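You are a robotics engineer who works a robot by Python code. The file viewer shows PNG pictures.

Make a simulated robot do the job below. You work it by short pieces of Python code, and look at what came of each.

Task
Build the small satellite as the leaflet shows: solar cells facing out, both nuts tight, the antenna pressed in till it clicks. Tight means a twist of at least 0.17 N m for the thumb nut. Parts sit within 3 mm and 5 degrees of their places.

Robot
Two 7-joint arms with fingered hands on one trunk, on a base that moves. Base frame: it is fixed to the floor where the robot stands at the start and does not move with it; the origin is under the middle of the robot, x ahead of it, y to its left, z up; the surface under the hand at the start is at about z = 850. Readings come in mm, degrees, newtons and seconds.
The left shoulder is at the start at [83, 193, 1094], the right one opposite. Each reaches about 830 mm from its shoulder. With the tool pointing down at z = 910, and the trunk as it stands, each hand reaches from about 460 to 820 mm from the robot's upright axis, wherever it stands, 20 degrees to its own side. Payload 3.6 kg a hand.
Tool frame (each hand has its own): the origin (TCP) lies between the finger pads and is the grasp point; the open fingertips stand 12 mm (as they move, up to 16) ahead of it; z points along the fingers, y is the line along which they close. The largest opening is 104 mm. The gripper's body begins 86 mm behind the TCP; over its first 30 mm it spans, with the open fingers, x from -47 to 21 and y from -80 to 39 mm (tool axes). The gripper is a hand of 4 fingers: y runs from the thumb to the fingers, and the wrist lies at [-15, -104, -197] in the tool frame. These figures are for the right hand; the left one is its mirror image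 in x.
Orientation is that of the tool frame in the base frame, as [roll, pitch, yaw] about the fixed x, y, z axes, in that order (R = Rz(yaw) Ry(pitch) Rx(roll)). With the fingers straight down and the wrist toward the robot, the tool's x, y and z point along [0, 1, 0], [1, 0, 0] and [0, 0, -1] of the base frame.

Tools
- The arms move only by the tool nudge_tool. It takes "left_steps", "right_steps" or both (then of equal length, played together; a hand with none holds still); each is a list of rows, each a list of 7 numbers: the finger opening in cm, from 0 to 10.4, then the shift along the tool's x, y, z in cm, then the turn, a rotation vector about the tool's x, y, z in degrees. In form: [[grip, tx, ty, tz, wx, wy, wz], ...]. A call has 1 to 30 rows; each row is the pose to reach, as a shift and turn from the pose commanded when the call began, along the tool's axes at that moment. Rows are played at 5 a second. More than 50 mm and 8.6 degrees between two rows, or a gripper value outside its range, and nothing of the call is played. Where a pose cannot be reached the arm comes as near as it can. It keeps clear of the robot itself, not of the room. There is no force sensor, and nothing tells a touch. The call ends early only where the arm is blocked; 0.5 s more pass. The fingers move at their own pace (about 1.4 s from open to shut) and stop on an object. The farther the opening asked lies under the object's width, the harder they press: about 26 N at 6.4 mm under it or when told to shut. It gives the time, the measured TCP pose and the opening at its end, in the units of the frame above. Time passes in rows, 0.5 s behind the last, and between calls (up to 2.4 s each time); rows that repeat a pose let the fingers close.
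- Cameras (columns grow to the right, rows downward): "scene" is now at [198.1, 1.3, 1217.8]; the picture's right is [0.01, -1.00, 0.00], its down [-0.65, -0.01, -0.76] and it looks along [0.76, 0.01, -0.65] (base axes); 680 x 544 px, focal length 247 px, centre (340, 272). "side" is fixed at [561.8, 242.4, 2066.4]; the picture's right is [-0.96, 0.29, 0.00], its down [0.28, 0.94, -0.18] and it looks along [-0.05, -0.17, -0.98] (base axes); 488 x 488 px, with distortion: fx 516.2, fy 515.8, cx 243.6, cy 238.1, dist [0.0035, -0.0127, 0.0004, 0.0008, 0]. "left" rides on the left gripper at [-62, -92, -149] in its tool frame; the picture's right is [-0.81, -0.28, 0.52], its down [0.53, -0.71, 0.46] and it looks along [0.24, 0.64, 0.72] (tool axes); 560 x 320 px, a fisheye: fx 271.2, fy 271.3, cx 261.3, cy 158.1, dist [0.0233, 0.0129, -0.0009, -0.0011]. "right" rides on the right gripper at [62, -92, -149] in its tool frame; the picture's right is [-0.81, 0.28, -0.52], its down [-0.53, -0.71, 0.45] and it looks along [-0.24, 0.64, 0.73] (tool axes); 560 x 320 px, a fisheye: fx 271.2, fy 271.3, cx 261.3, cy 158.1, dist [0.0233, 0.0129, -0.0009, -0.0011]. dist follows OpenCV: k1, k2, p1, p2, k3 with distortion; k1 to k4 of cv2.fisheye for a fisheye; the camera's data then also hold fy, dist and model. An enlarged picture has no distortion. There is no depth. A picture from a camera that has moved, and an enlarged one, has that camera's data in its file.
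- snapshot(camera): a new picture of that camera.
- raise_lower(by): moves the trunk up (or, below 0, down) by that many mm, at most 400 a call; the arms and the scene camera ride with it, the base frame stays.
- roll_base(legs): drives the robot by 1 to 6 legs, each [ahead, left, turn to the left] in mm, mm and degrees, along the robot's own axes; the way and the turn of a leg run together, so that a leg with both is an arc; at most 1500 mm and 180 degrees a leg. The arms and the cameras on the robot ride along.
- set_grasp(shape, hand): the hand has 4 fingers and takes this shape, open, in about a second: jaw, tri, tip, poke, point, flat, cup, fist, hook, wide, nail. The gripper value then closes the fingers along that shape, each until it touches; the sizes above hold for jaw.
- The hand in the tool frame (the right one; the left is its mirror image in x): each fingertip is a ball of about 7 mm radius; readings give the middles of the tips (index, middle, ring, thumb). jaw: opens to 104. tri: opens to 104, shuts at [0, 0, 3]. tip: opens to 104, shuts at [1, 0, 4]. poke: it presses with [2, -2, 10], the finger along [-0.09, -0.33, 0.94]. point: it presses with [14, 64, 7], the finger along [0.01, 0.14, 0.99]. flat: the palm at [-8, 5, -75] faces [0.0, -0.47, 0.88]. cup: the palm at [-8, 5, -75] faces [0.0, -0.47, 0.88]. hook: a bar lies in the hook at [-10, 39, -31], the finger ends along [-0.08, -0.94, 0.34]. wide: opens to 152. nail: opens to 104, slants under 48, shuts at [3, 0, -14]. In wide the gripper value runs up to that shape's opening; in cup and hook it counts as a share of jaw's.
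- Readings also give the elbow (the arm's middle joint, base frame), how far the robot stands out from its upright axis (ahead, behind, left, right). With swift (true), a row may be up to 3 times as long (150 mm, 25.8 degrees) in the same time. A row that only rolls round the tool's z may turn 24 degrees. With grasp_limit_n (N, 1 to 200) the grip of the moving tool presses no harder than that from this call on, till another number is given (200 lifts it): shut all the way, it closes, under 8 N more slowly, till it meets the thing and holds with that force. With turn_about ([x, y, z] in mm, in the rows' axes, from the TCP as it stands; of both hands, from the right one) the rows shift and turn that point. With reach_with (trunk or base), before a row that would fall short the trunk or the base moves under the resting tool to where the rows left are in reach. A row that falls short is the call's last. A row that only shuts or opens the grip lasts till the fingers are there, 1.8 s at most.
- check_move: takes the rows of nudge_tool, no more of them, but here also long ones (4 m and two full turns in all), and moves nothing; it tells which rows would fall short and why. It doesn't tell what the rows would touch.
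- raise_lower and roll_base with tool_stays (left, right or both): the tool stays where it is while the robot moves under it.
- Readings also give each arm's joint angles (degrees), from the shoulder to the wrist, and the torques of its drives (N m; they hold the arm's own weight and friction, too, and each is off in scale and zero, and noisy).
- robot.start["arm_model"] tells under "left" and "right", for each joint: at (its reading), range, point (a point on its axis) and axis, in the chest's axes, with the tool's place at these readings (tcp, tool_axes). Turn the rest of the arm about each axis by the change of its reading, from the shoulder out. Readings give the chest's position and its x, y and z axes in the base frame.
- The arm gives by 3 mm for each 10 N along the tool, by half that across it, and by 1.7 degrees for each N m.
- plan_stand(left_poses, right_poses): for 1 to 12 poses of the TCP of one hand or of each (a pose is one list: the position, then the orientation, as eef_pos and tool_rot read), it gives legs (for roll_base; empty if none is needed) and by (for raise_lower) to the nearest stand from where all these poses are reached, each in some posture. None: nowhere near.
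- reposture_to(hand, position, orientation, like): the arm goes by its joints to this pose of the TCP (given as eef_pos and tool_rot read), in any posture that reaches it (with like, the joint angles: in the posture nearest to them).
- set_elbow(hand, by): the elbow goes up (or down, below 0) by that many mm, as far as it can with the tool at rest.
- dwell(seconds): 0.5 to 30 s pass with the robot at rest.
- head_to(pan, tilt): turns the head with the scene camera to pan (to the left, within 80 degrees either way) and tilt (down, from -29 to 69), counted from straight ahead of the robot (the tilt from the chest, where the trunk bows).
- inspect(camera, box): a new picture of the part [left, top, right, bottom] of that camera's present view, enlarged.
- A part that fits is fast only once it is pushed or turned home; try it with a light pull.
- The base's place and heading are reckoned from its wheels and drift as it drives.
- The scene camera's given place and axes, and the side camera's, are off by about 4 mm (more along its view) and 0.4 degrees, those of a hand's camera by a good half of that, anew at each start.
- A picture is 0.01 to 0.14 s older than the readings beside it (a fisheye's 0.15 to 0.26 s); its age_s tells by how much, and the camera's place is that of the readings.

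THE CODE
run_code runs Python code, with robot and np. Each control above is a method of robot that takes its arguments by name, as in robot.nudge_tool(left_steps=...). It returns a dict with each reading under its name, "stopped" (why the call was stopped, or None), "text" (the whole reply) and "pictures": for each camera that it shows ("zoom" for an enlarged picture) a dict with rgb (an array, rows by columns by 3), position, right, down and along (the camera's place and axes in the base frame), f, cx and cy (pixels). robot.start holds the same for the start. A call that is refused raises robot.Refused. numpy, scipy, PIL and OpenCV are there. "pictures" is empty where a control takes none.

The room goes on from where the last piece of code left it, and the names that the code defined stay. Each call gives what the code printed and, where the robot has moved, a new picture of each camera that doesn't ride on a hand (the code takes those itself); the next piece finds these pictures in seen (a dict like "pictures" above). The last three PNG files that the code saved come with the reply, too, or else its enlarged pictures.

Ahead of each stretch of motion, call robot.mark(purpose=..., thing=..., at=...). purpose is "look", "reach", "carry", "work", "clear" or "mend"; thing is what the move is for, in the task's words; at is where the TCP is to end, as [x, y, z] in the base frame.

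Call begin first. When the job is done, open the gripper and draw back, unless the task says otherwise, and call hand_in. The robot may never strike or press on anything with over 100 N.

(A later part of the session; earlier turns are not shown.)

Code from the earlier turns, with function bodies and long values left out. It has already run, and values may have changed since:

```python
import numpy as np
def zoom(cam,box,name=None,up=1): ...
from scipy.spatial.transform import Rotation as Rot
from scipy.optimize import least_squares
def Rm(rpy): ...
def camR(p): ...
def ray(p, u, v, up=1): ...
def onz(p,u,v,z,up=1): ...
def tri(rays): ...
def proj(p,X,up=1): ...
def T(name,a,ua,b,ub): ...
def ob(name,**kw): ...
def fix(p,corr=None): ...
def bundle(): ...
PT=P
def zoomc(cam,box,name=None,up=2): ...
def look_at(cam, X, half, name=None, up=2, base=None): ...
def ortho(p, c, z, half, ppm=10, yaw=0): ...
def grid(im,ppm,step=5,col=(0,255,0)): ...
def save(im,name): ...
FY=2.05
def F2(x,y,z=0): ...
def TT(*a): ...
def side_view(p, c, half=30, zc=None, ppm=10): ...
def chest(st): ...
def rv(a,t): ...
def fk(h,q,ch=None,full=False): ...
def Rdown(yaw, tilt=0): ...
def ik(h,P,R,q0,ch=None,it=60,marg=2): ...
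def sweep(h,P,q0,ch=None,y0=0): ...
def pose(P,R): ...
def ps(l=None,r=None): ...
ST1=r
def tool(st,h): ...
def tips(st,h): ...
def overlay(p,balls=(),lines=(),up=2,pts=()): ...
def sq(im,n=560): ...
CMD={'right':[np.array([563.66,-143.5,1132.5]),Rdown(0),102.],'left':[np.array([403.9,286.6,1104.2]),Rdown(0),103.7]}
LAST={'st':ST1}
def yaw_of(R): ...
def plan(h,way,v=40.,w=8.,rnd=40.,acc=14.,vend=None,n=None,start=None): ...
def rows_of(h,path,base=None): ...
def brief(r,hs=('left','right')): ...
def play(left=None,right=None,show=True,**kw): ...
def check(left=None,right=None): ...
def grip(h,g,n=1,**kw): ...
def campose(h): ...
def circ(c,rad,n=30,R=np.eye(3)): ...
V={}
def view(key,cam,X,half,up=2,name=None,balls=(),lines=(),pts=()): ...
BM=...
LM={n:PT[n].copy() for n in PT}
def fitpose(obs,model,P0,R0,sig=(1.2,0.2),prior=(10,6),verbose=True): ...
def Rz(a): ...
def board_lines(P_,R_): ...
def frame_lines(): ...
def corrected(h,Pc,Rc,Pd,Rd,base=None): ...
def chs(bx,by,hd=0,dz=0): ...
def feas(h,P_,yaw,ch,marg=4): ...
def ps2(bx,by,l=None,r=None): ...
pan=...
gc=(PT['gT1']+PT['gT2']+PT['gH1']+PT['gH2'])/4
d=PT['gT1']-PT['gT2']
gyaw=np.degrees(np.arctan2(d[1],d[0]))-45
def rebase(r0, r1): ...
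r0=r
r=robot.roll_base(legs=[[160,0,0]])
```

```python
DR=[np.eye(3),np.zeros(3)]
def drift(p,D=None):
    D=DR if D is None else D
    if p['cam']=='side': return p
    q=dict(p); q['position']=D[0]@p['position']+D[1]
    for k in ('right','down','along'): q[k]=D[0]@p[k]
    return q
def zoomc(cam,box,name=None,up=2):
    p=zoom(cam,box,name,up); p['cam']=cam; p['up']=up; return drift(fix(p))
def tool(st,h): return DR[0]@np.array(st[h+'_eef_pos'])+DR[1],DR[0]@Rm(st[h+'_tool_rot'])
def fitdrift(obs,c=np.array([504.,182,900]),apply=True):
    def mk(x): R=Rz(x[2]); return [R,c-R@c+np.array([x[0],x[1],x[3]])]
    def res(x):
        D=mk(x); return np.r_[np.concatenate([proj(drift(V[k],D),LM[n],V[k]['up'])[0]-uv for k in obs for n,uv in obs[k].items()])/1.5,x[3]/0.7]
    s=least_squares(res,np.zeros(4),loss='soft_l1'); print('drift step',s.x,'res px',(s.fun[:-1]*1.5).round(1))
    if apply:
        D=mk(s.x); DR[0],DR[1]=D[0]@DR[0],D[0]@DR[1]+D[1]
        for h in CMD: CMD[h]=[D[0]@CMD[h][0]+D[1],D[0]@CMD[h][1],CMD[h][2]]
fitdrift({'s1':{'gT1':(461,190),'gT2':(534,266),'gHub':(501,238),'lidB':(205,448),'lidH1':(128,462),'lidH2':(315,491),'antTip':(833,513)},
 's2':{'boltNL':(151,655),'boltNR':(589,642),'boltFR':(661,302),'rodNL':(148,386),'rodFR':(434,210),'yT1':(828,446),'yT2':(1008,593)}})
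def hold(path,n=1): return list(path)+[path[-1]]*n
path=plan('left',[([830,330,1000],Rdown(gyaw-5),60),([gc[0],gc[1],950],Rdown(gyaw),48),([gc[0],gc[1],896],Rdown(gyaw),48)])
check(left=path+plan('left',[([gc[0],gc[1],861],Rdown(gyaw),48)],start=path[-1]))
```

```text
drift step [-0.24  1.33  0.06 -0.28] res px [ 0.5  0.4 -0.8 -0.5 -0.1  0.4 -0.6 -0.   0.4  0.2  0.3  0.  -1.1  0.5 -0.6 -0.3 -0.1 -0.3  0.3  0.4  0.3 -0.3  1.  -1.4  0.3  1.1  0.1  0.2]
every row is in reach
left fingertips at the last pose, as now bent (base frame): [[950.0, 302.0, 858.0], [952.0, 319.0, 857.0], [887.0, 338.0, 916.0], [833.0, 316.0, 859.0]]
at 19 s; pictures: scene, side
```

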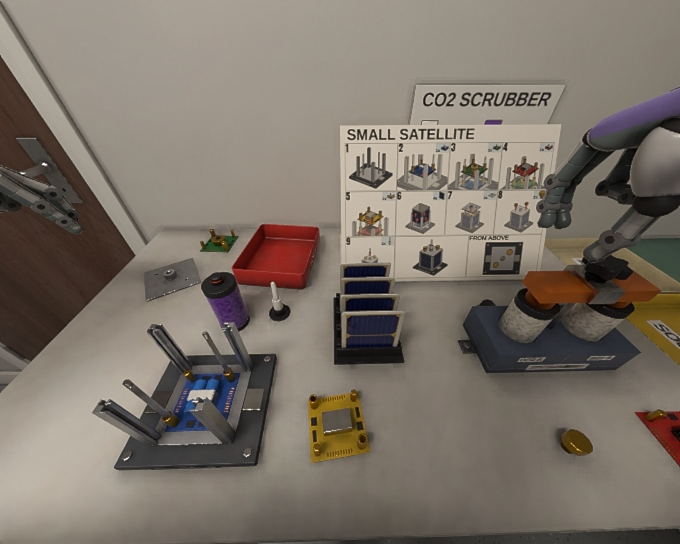

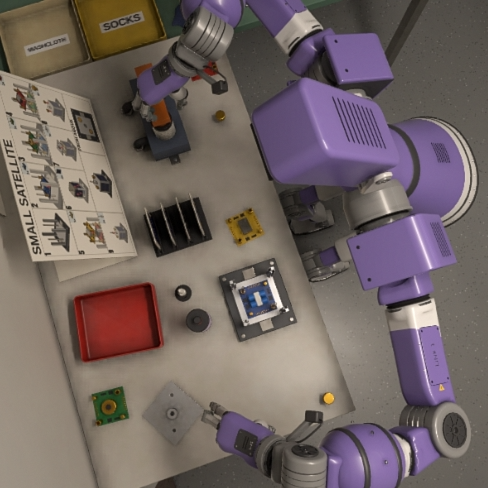

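```python
def play(left=None,right=None,show=True,**kw):
    paths={h:p for h,p in (('left',left),('right',right)) if p is not None}
    N=max(len(p) for p in paths.values())
    for h in paths: paths[h]=list(paths[h])+[paths[h][-1]]*(N-len(paths[h]))
    for i in range(0,N,30):
        a={h+'_steps':rows_of(h,p[i:i+30]) for h,p in paths.items()}
        r=robot.nudge_tool(**a,**kw); LAST['st']=r
        for h,p in paths.items(): CMD[h]=list(p[i:i+30][-1])
        extra=[k for k in r if k not in ST1 and 'allow a turn' not in k]
        if extra: print('EXTRA',{k:r[k] for k in extra})
        if r['stopped']: print(r['text']); break
    if show: brief(r,paths.keys())
    return r
r=play(left=hold(path))
B=[(t,7) for t in tips(r,'left')]
Ls=[circ(PT[n],3.75) for n in ('gT1','gT2','gH1','gH2')]+[circ([gc[0],gc[1],864.9],16)]
a=view('l','left',gc,85,1.5,balls=B,lines=Ls); b=view('s','scene',gc+[0,0,10],28,1.5,balls=B,lines=Ls)
save(np.hstack([sq(a,700),sq(b,700)]),'a.png')
```

```text
t 22.5 stopped: None | base [161.4, 1.9, 0.1] chest [226.5, -0.3, 1103.3]
  left [890.63 314.5  895.82] yaw -2.9 err [-2.44 -1.32 -0.18] [ 0.2   0.09 -0.37] grip 46.8 
    tips [[-7.9, 30.4, 3.2], [9.0, 30.9, 3.7], [25.3, -7.2, -54.7], [-0.8, -31.7, 2.7]] 
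    q [104.9, 34.2, -45.7, 53.5, 52.9, -69.5, 5.7] elbow [509.6, 349.4, 1028.0] 
    tq [18.29, 2.3, 5.0, 5.38, -0.04, 0.73, 0.04]
at 22 s; pictures: scene, side, a.png
```

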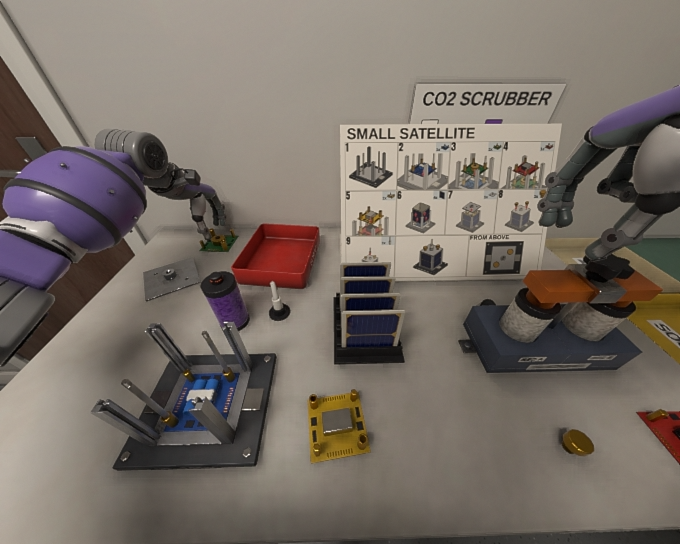

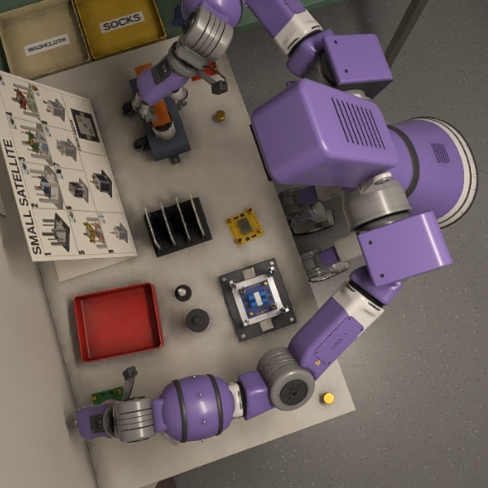

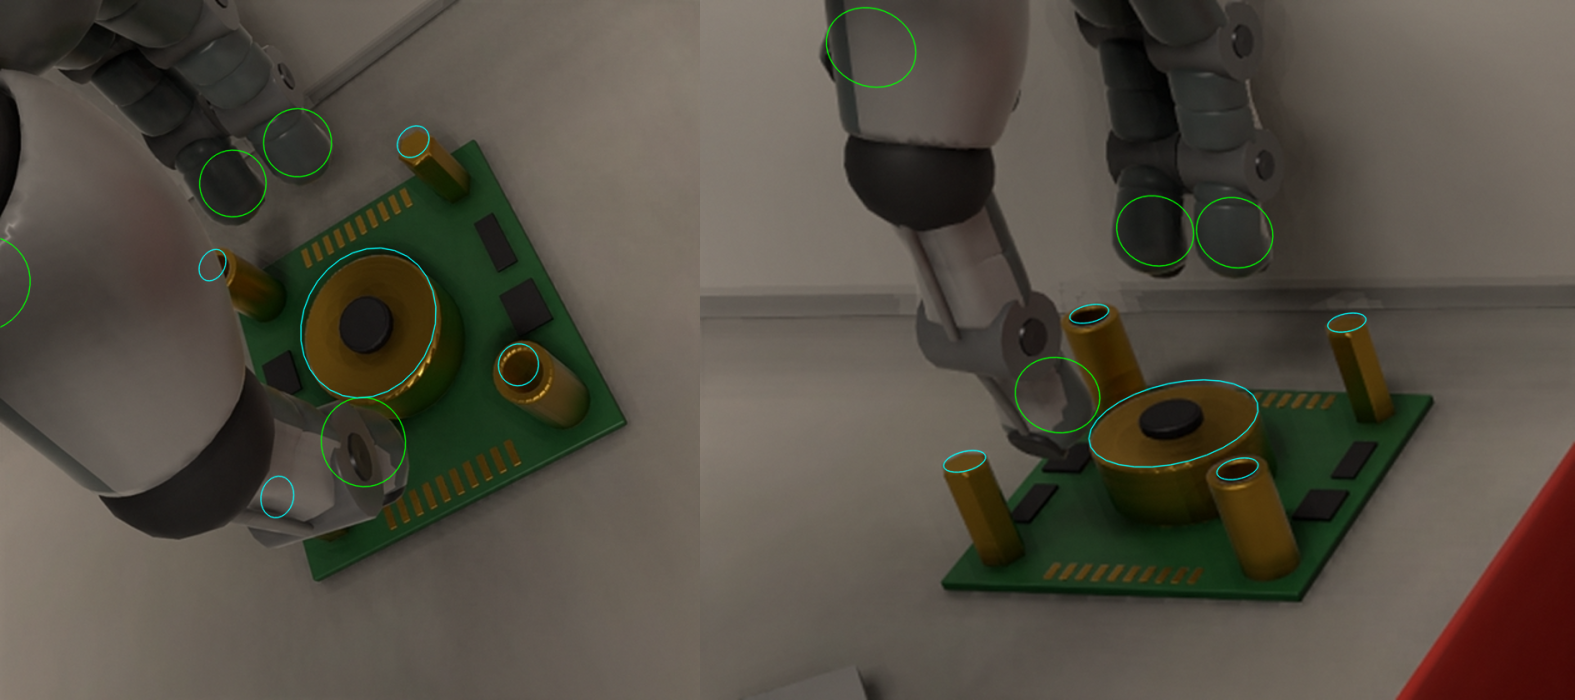

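```python
r=play(left=plan('left',[([894.2,316.6,862.5],Rdown(gyaw+0.3),48)],v=15,acc=8),show=False)
r=grip('left',20,grasp_limit_n=15)
B=[(t,7) for t in tips(r,'left')]
a=view('l','left',gc,95,1.5,balls=B,lines=Ls); b=view('s','scene',gc,25,1.5,balls=B,lines=Ls)
save(np.hstack([sq(a,700),sq(b,700)]),'a.png')
```

```text
t 24.5 stopped: None | base [161.4, 1.9, 0.1] chest [226.4, -0.2, 1103.8]
  left [892.93 315.51 863.82] yaw -2.3 err [-1.27 -1.09  1.32] [ 0.11  0.2  -0.07] grip 28.9 
    tips [[-8.0, 20.3, 4.0], [9.5, 20.1, 2.9], [25.1, -7.3, -56.0], [-0.3, -23.2, 3.0]] 
    q [102.1, 33.3, -45.5, 51.6, 52.0, -66.0, 5.5] elbow [503.9, 345.2, 1015.7] 
    tq [15.23, 1.73, 3.89, 4.2, -0.21, 0.8, 0.04]
at 24 s; pictures: scene, side, a.png
```

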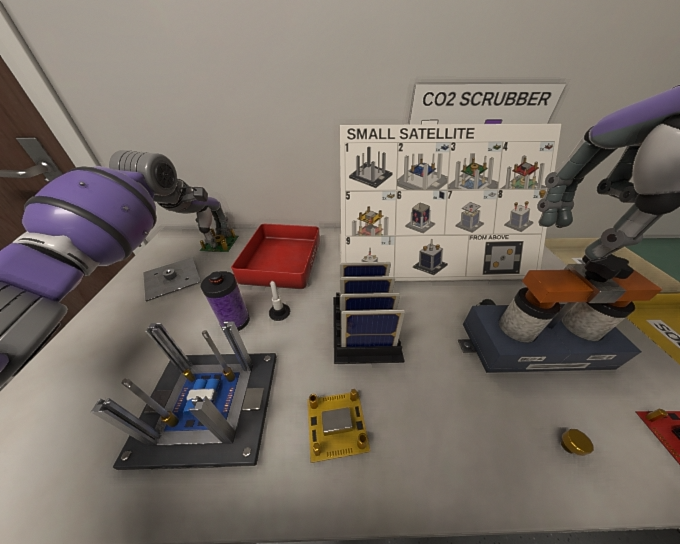

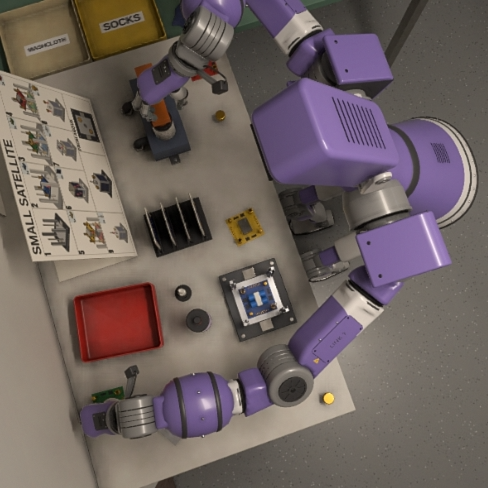

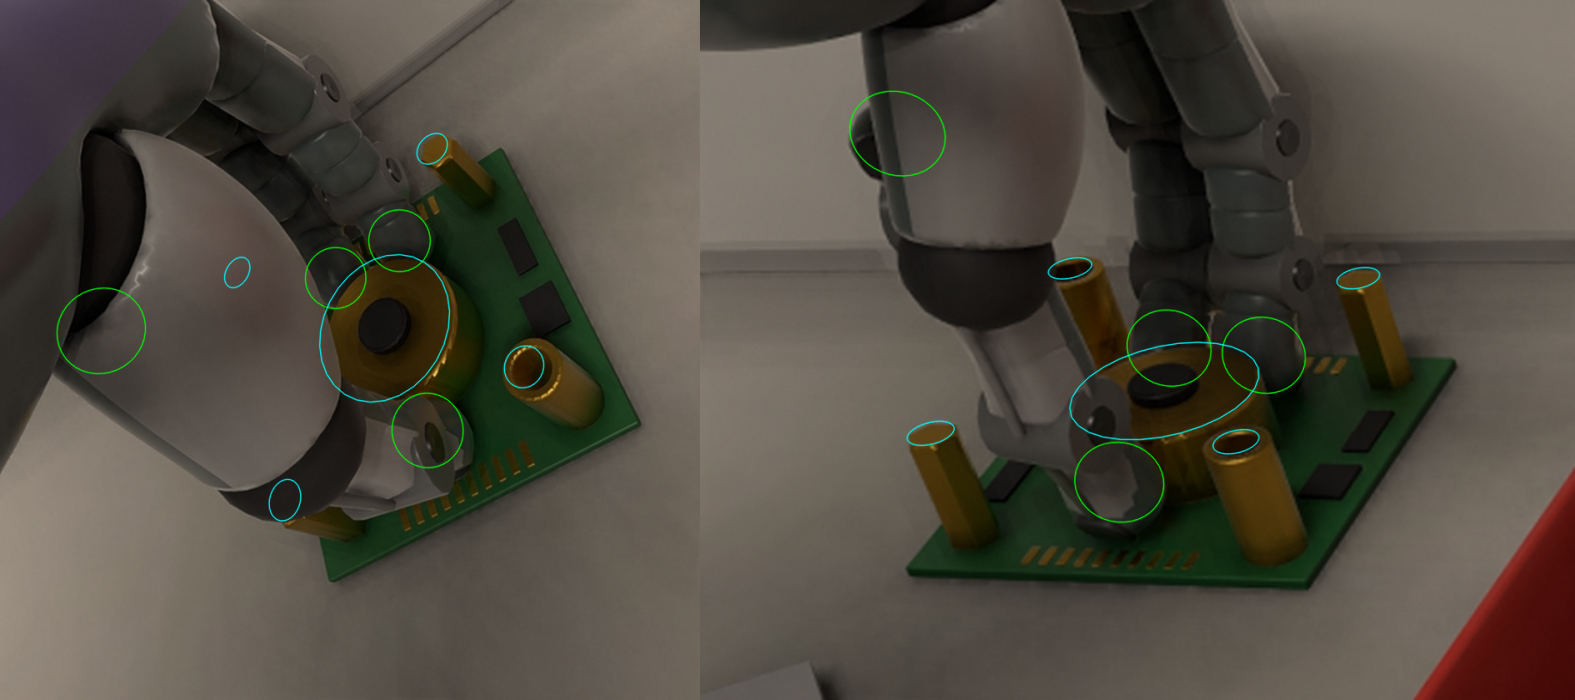

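```python
robot.mark(purpose='carry',thing='green board',at=[504,182,950])
P0,R0_,g=CMD['left']
path=plan('left',[(P0+[0,0,45],R0_,20)],v=20,acc=8)
r=play(left=hold(path))
B=[(t,7) for t in tips(r,'left')]
g45=board_lines(np.array([gc[0],gc[1],848.3+45]),Rz(gyaw+90))
a=view('l','left',gc+[0,0,45],95,1.5,balls=B,lines=g45); b=view('s','scene',gc+[0,0,45],25,1.5,balls=B,lines=g45)
save(np.hstack([sq(a,700),sq(b,700)]),'a.png')
yw=gyaw+0.3+(FY-(gyaw+90))
path=plan('left',[([880,318,990],Rdown(gyaw),20),([690,320,1035],Rdown(-30),20),([504.5,181.7,1035],Rdown(yw),20),([504.5,181.7,1005],Rdown(yw),20)])
print(yw,len(path))
check(left=path+plan('left',[([504.5,181.7,940],Rdown(yw),20)],start=path[-1]))
```

```text
t 25.9 stopped: None | base [161.4, 1.9, 0.1] chest [226.9, 0.2, 1103.7]
  left [895.43 316.21 905.52] yaw -2.3 err [ 1.23 -0.39 -1.98] [ 0.21  0.19 -0.07] grip 25.4 
    tips [[-9.0, 19.3, 4.0], [8.8, 17.9, 3.2], [24.7, -4.6, -66.1], [0.0, -20.4, 2.6]] 
    q [106.4, 33.1, -44.8, 51.6, 52.1, -70.6, 5.0] elbow [510.1, 343.9, 1034.0] 
    tq [18.85, 1.47, 5.65, 6.26, -0.09, 0.95, 0.08]
-87.65 21
every row is in reach
left fingertips at the last pose, as now bent (base frame): [[495.0, 161.0, 935.0], [513.0, 162.0, 936.0], [529.0, 185.0, 1005.0], [503.0, 201.0, 936.0]]
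at 26 s; pictures: scene, side, a.png
```

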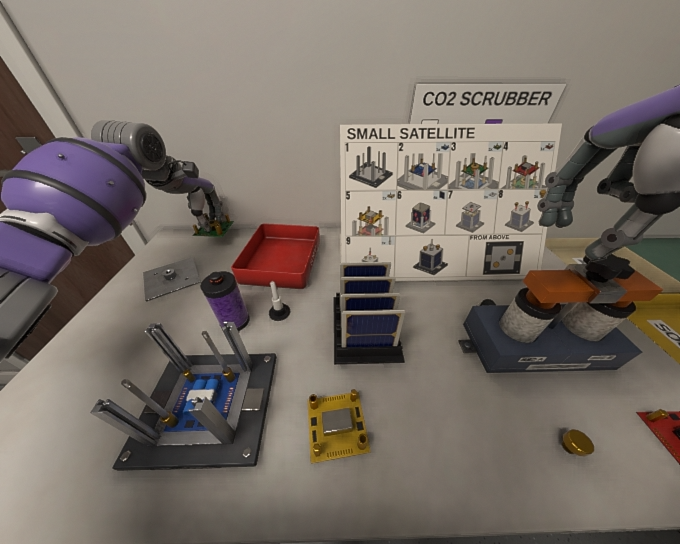

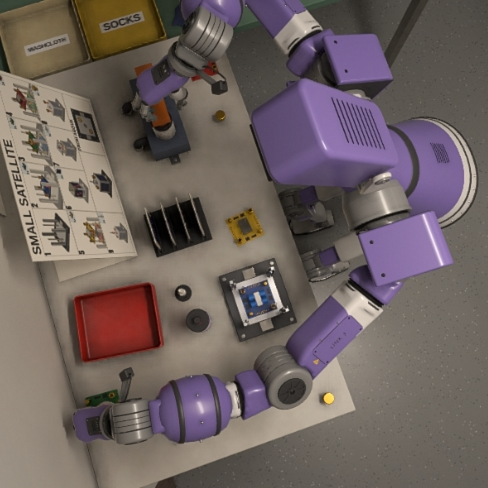

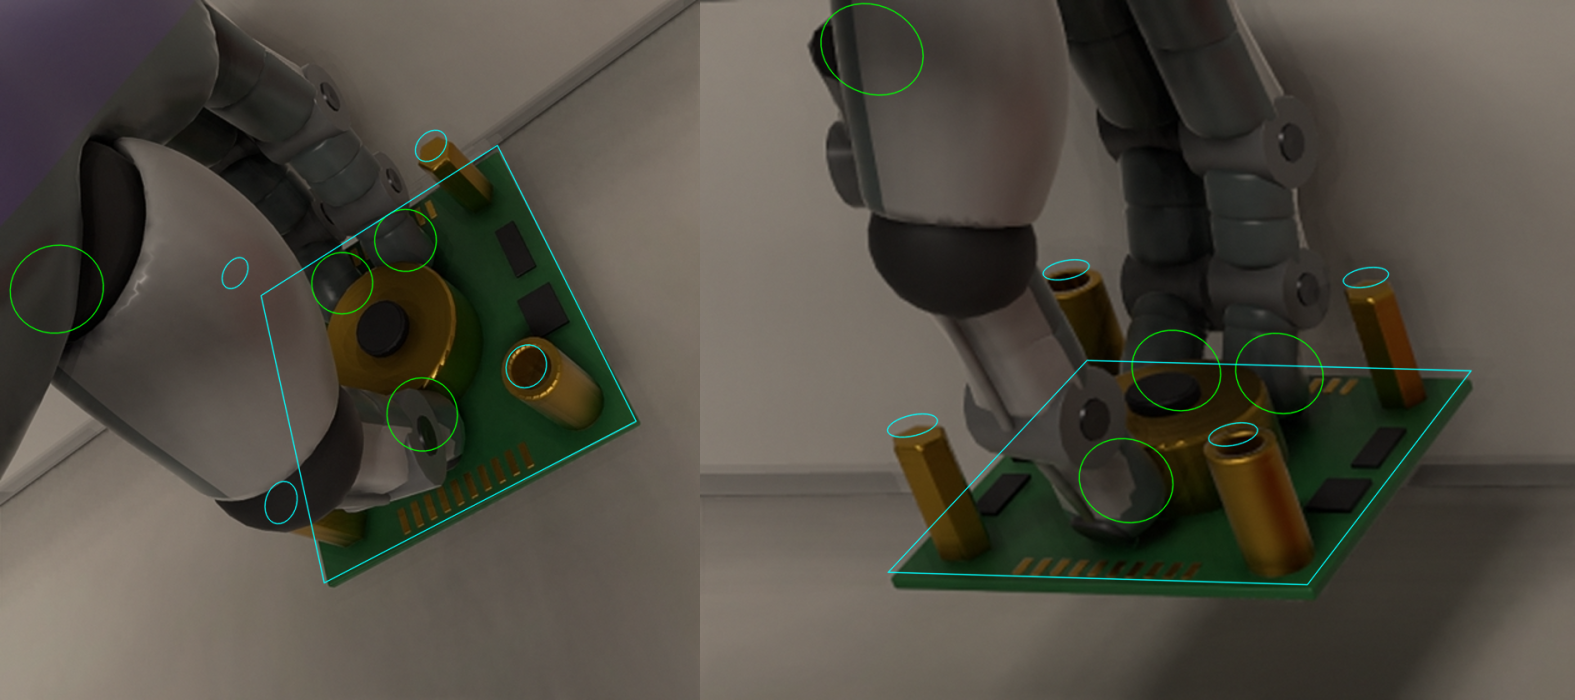

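```python
r=play(left=hold(path))
c=F2(0,0,985)
pred=F2(0,0,1005-15)
view('l','left',c,120,2,'a.png'); view('s','scene',c,85,1.6,'b.png');
```

```text
t 30.6 stopped: None | base [161.4, 1.9, 0.1] chest [227.1, -0.3, 1105.9]
  left [ 503.96  180.53 1004.12] yaw -87.6 err [-0.54 -1.17 -0.88] [ 0.   -0.1   0.01] grip 25.0 
    tips [[-9.0, 19.3, 4.0], [8.8, 17.9, 3.2], [24.7, -4.6, -66.1], [1.5, -20.8, 2.7]] 
    q [85.5, 65.1, -21.5, 130.4, 117.2, -91.4, -22.8] elbow [371.9, 471.6, 1033.0] 
    tq [8.44, 5.34, 6.12, -0.65, 0.3, 0.9, 0.01]
at 31 s; pictures: scene, side, a.png, b.png
```

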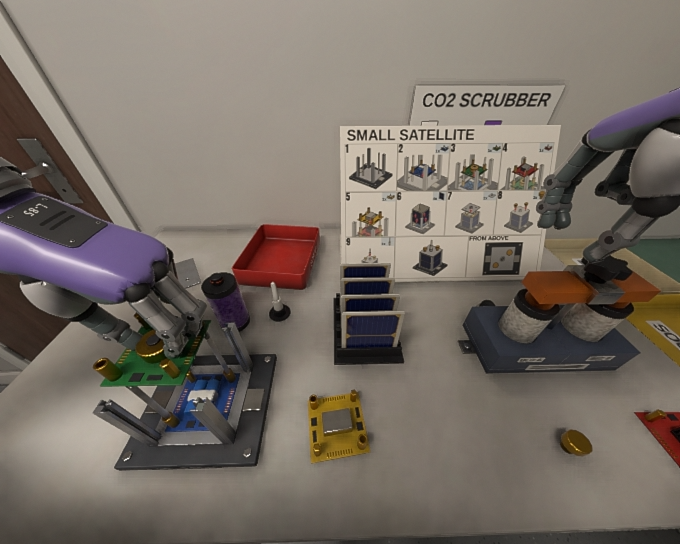

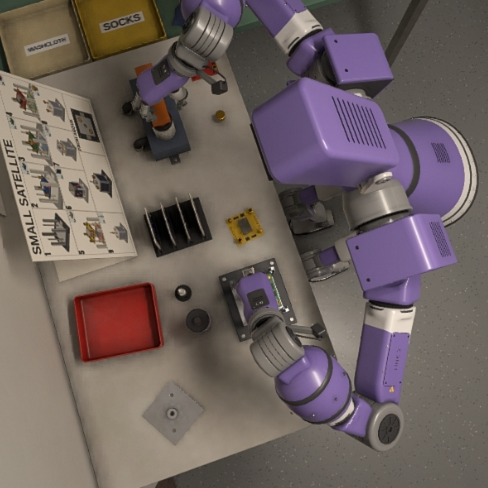

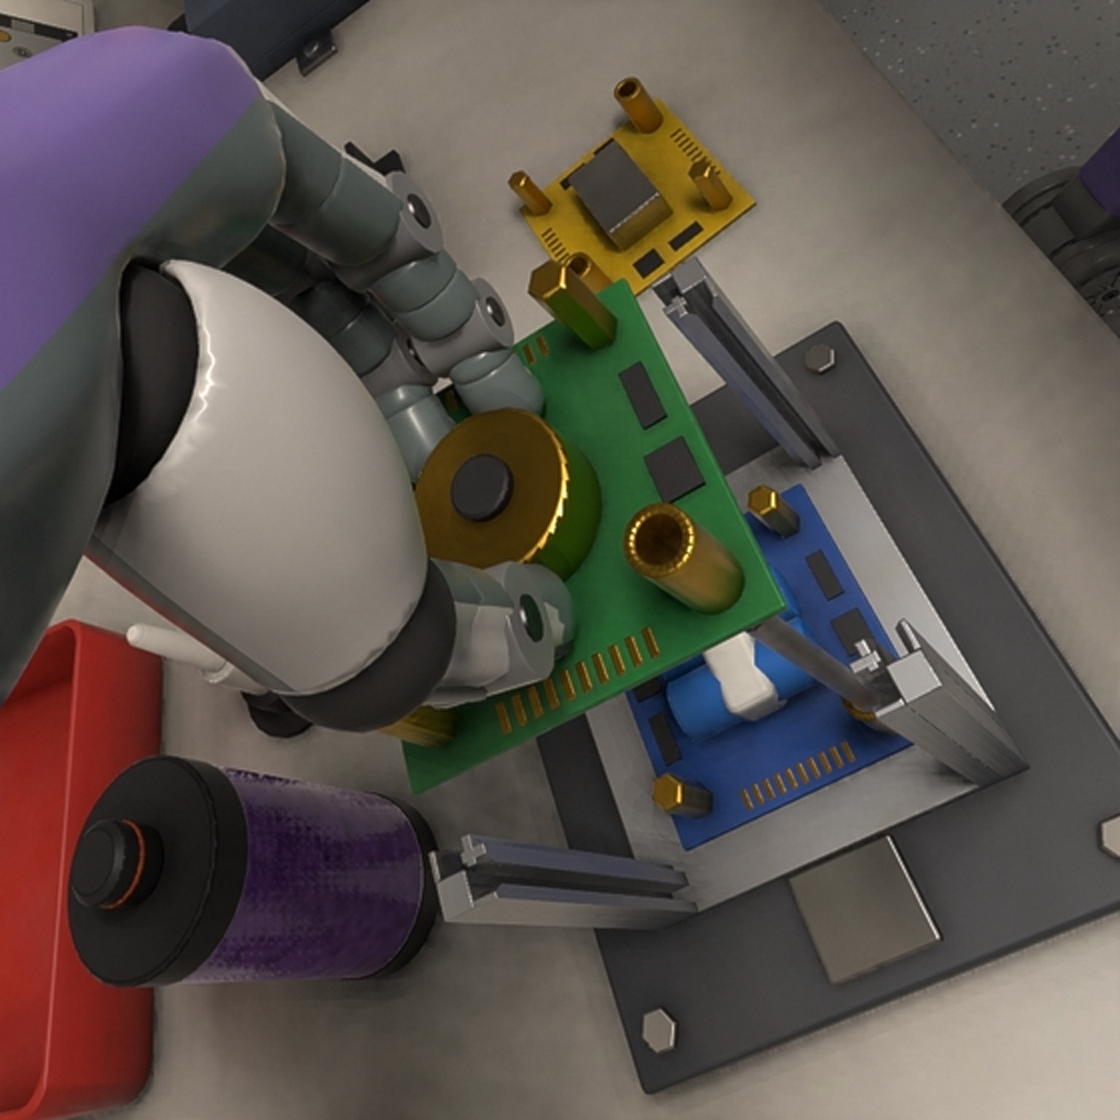

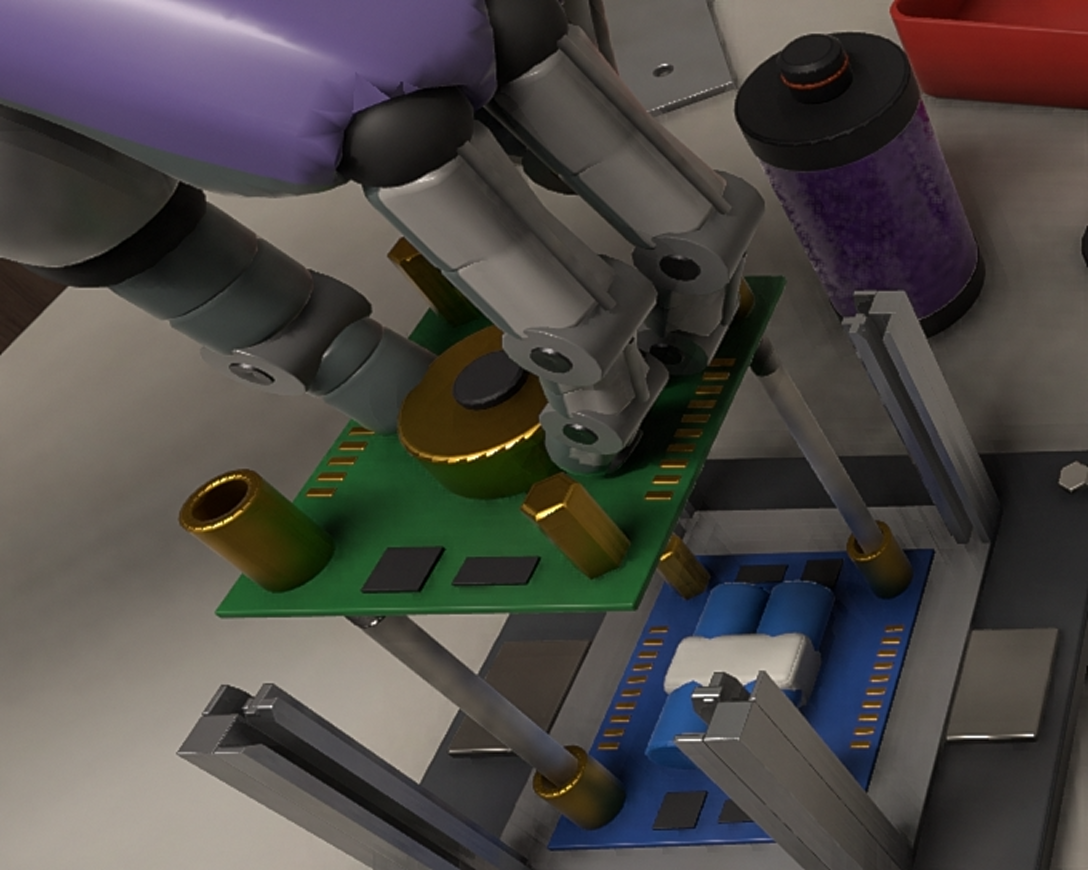

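```python
obs={'l':{'NL':(783,606),'NR':(624,280),'FL':(414,791),'tNL':(660,540),'hNR':(548,280),'railNL':(916,678),'railNR':(689,276),'railFL':(457,897),'boltFL':(659,1030),'boltNR':(820,358)},
 's':{'NL':(217,610),'NR':(634,604),'FR':(783,277),'tNL':(220,499),'hNR':(548,495),'railNL':(210,735),'railNR':(730,721),'railFR':(889,302),'boltFR':(1074,476)}}
def report(Pb,Rb): print('   tube bottoms - rods',Pb+Rb@np.array([-27,27,0])-LM['rodNL'],Pb+Rb@np.array([27,-27,0])-LM['rodFR'])
for ks in (['s'],['l'],['s','l']):
    Pb,Rb=fitpose({k:obs[k] for k in ks},BM,F2(0,0,990),Rz(FY),sig=(1.2,0.2)); report(Pb,Rb)
```

```text
pose [503.63 183.2  987.63] rpy [ 1.16 -1.22  1.89] sd [0.52 0.82 0.96 0.41 0.48 0.26] rms px 1.07
  view s shift(world) [ 0.13 -0.43  0.5 ] rot [ 0.03 -0.07 -0.01]
  big: []
   tube bottoms - rods [-0.34  1.57 11.66] [-0.58  1.48 11.66]
pose [502.65 181.02 988.54] rpy [ 0.11 -1.31  1.79] sd [0.35 0.4  0.71 0.42 0.45 0.23] rms px 0.68
  view l shift(world) [-0.16  1.13  1.  ] rot [-0.28  0.21 -0.02]
  big: []
   tube bottoms - rods [-1.27 -0.55 12.03] [-1.62 -0.75 13.1 ]
pose [502.5  181.47 989.15] rpy [ 0.53 -0.93  1.77] sd [0.19 0.21 0.31 0.27 0.31 0.18] rms px 1.44
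  view s shift(world) [-0.15 -0.64  0.67] rot [ 0.05 -0.07 -0.02]
  view l shift(world) [0.04 1.25 1.29] rot [-0.27  0.24 -0.05]
  big: []
   tube bottoms - rods [-1.42 -0.1  13.01] [-1.77 -0.31 13.34]
at 31 s; pictures: none, as the robot has not moved
```

```python
a=corrected('left',Pb,Rb,F2(0,0,981),Rz(FY))
b=(a[0]-[0,0,15],a[1],a[2])
path=plan('left',[a,b],v=6,acc=4,rnd=3)
r=play(left=hold(path))
view('s','scene',F2(0,0,970),70,1.6,'a.png',lines=board_lines(F2(0,0,966),Rz(FY)));
```

```text
t 32.0 stopped: None | base [161.4, 1.9, 0.1] chest [227.1, -0.4, 1105.9]
  left [506.76 182.03 980.82] yaw -87.5 err [ 0.46 -0.01 -1.  ] [ 0.03 -0.24 -0.16] grip 24.8 
    tips [[-9.0, 19.3, 4.0], [8.8, 17.9, 3.2], [24.7, -4.6, -66.1], [1.5, -20.8, 2.7]] 
    q [80.1, 66.7, -21.2, 131.0, 115.5, -88.6, -25.9] elbow [357.5, 473.7, 1020.6] 
    tq [8.39, 5.54, 6.06, 0.42, 0.5, 0.43, 0.07]
at 32 s; pictures: scene, side, a.png
```

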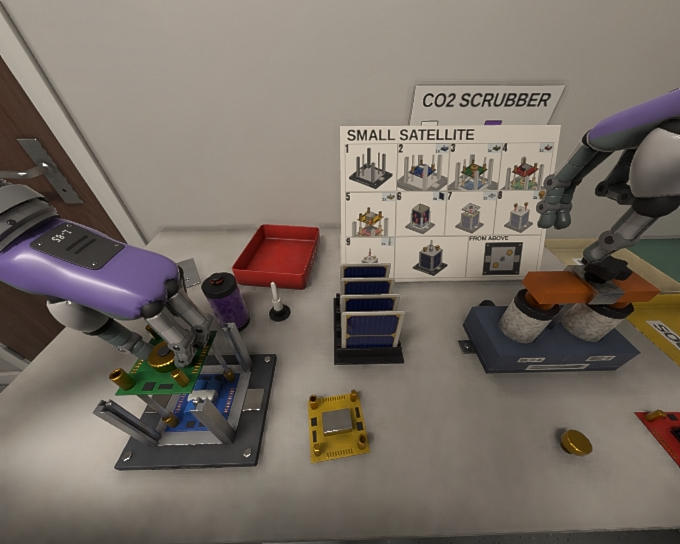

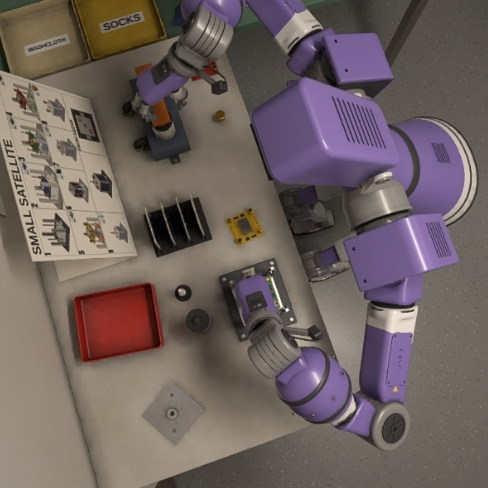

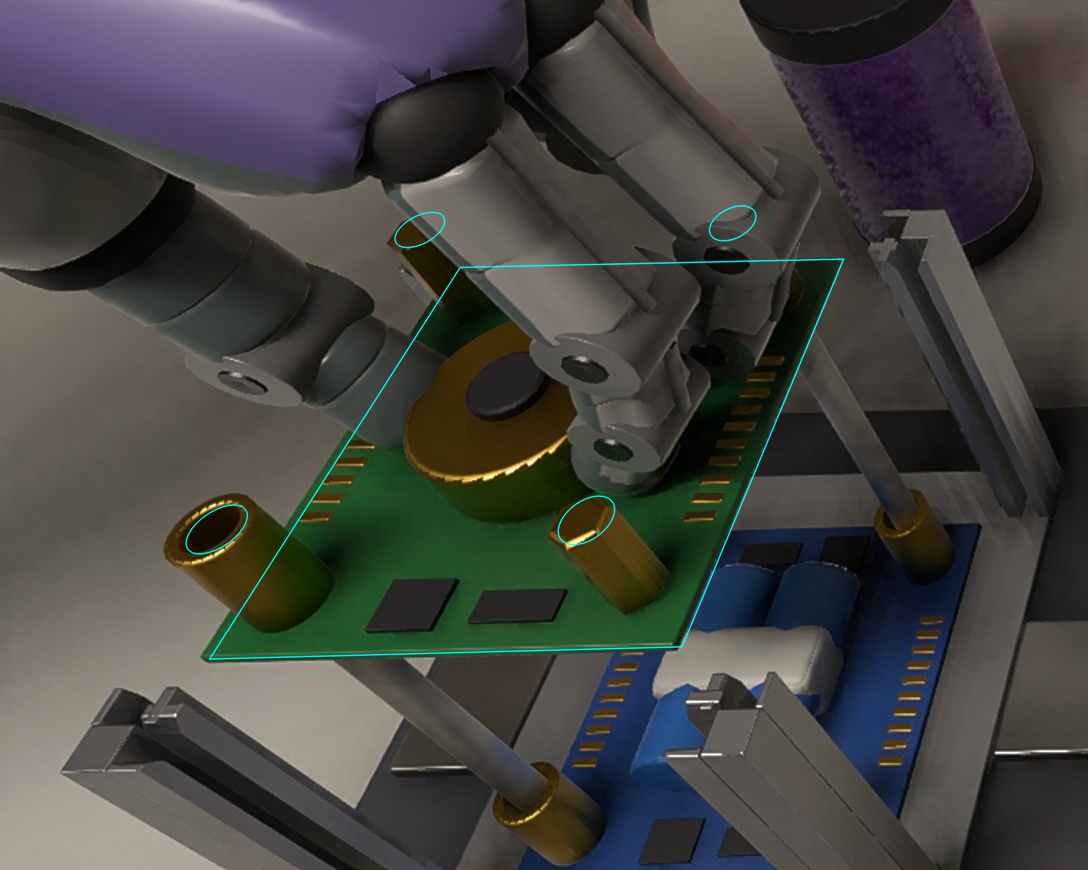

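```python
P0,R0_,g=CMD['left']
r=play(left=plan('left',[(P0+[0,0,-35.5],R0_,20)],v=12,acc=6))
robot.mark(purpose='clear',thing='green board',at=[560,400,1040])
P0,R0_,g=CMD['left']
path=[(P0,R0_,42)]+plan('left',[(P0+[0,0,85],R0_,42),([560,400,1040],Rdown(-35),42)],start=(P0,R0_,42))
r=play(left=hold(path))
view('s','scene',F2(0,0,910),80,1.6,'a.png',lines=board_lines(F2(0,0,888.2),Rz(FY)));
```

```text
t 33.4 stopped: None | base [161.4, 1.9, 0.1] chest [227.1, -0.3, 1105.9]
  left [505.96 180.93 945.02] yaw -87.5 err [-0.34 -1.11 -1.3 ] [ 0.03 -0.24 -0.16] grip 24.3 
    tips [[-8.1, 18.5, 4.4], [9.2, 16.7, 3.1], [24.7, -4.6, -66.1], [0.2, -20.9, 2.3]] 
    q [72.2, 68.7, -21.4, 132.7, 111.3, -83.7, -30.0] elbow [342.1, 477.0, 1015.2] 
    tq [8.0, 7.16, 6.72, 1.09, 0.42, 0.76, 0.04]
t 37.8 stopped: None | base [161.4, 1.9, 0.1] chest [227.0, -0.3, 1105.5]
  left [ 560.45  400.28 1040.52] yaw -35.1 err [0.45 0.28 0.52] [-0.09 -0.3  -0.14] grip 42.1 
    tips [[-8.1, 27.6, 3.4], [9.3, 28.2, 3.8], [25.4, -7.3, -55.2], [-0.2, -28.8, 3.5]] 
    q [75.5, 110.0, -28.5, 109.6, 125.8, -65.9, -27.9] elbow [198.9, 492.0, 1181.4] 
    tq [3.14, 9.92, 7.67, -1.42, 0.29, 0.58, 0.08]
at 38 s; pictures: scene, side, a.png
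```

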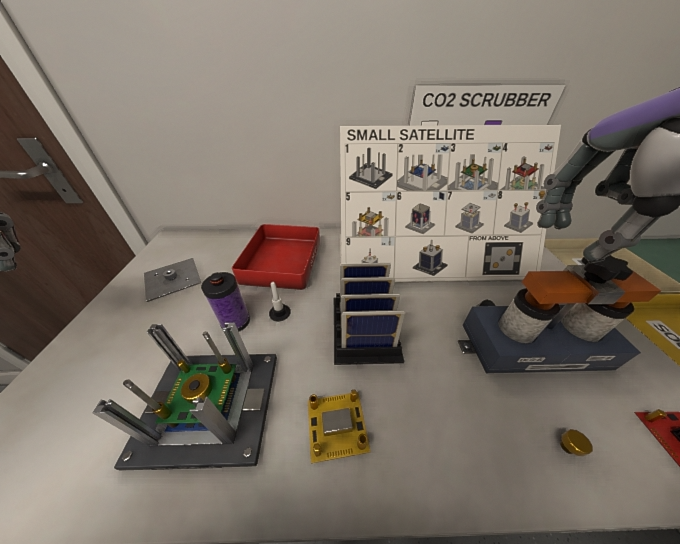

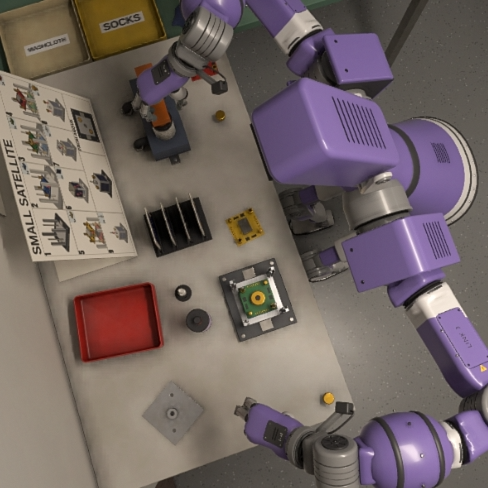

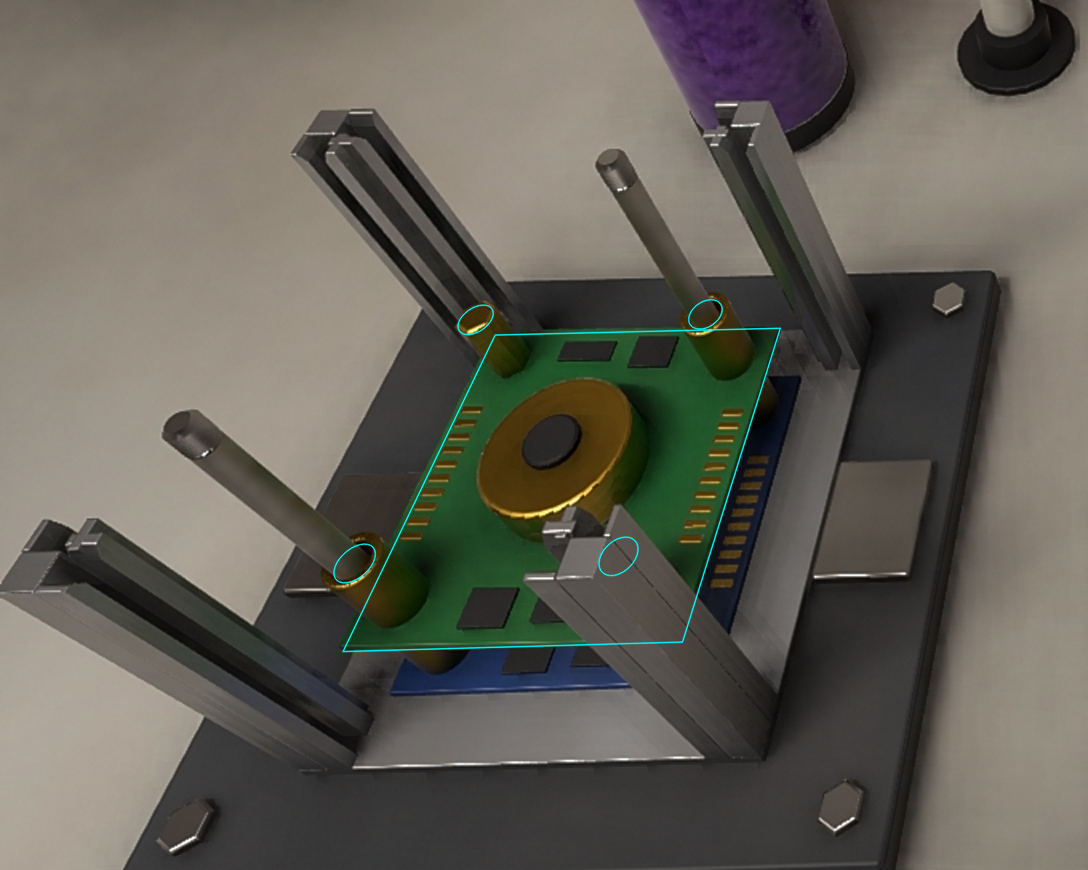

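```python
robot.mark(purpose='reach',thing='red board',at=[465,-428,863])
r0=LAST['st']
r=robot.roll_base(legs=[[-110,0,0]]); LAST['st']=r
def resync(r):
    for h in CMD:
        p_,R_=tool(r,h); pf,Rf=fk(h,r[h+'_joint angles'],chest(r)); pf=DR[0]@pf+DR[1]; Rf=DR[0]@Rf
        CMD[h][0]=(p_+pf)/2; CMD[h][1]=Rot.from_matrix([R_,Rf]).mean().as_matrix()
resync(r); brief(r)
V['s1']=zoomc('scene',[150,215,450,400],'a.png',1.6)
V['s2']=zoomc('scene',[500,320,680,420],'b.png',1.6)
for k,ns in (('s1',['boltNL','boltNR','boltFR','rodNL','rodFR','yT1','yT2','lidB','antTip']),('s2',['rT1','rT2','rH1','rH2'])):
    print(k,{n:proj(V[k],LM[n],1.6)[0].round() for n in ns})
p=look_at('side',[465,-428,860],20); save(grid(ortho(p,[464.6,-428.2],872.85,45,8,0),8),'c.png')
```

```text
t 39.5 stopped: None | base [53.8, 1.3, -0.0] chest [119.1, -0.6, 1105.9]
  left [ 453.65  399.58 1040.32] yaw -35.1 err [ 0.07  0.57 -0.15] [-0.09  0.03  0.07] grip 42.1 
    tips [[-8.1, 27.6, 3.4], [9.3, 28.2, 3.8], [25.4, -7.3, -55.2], [-0.2, -28.8, 3.5]] 
    q [75.5, 110.0, -28.5, 109.7, 125.7, -65.9, -27.9] elbow [89.5, 493.5, 1181.7] 
    tq [3.49, 9.66, 7.83, -1.94, 0.38, 0.6, 0.09]
  right [ 473.86 -230.3  1079.22] yaw 0.1 err [ 0.62  0.23 -0.2 ] [-0.02 -0.06  0.09] grip 42.4 
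    tips [[9.3, 28.0, 4.4], [-8.9, 28.3, 4.2], [-24.8, -7.0, -54.5], [-0.3, -29.3, 3.0]] 
    q [144.4, 70.8, -71.4, 131.5, -91.2, 96.2, -120.2] elbow [250.4, -480.6, 1153.8] 
    tq [10.16, -3.77, 5.08, -2.22, -0.59, -0.44, 0.05]
s1 {'boltNL': array([ 87., 654.]), 'boltNR': array([428., 645.]), 'boltFR': array([473., 427.]), 'rodNL': array([112., 404.]), 'rodFR': array([311., 302.]), 'yT1': array([613., 517.]), 'yT2': array([755., 608.]), 'lidB': array([150., 204.]), 'antTip': array([485., 212.])}
s2 {'rT1': array([760., 442.]), 'rT2': array([783., 244.]), 'rH1': array([987., 440.]), 'rH2': array([577., 245.])}
at 40 s; pictures: scene, side, a.png, b.png, c.png
```

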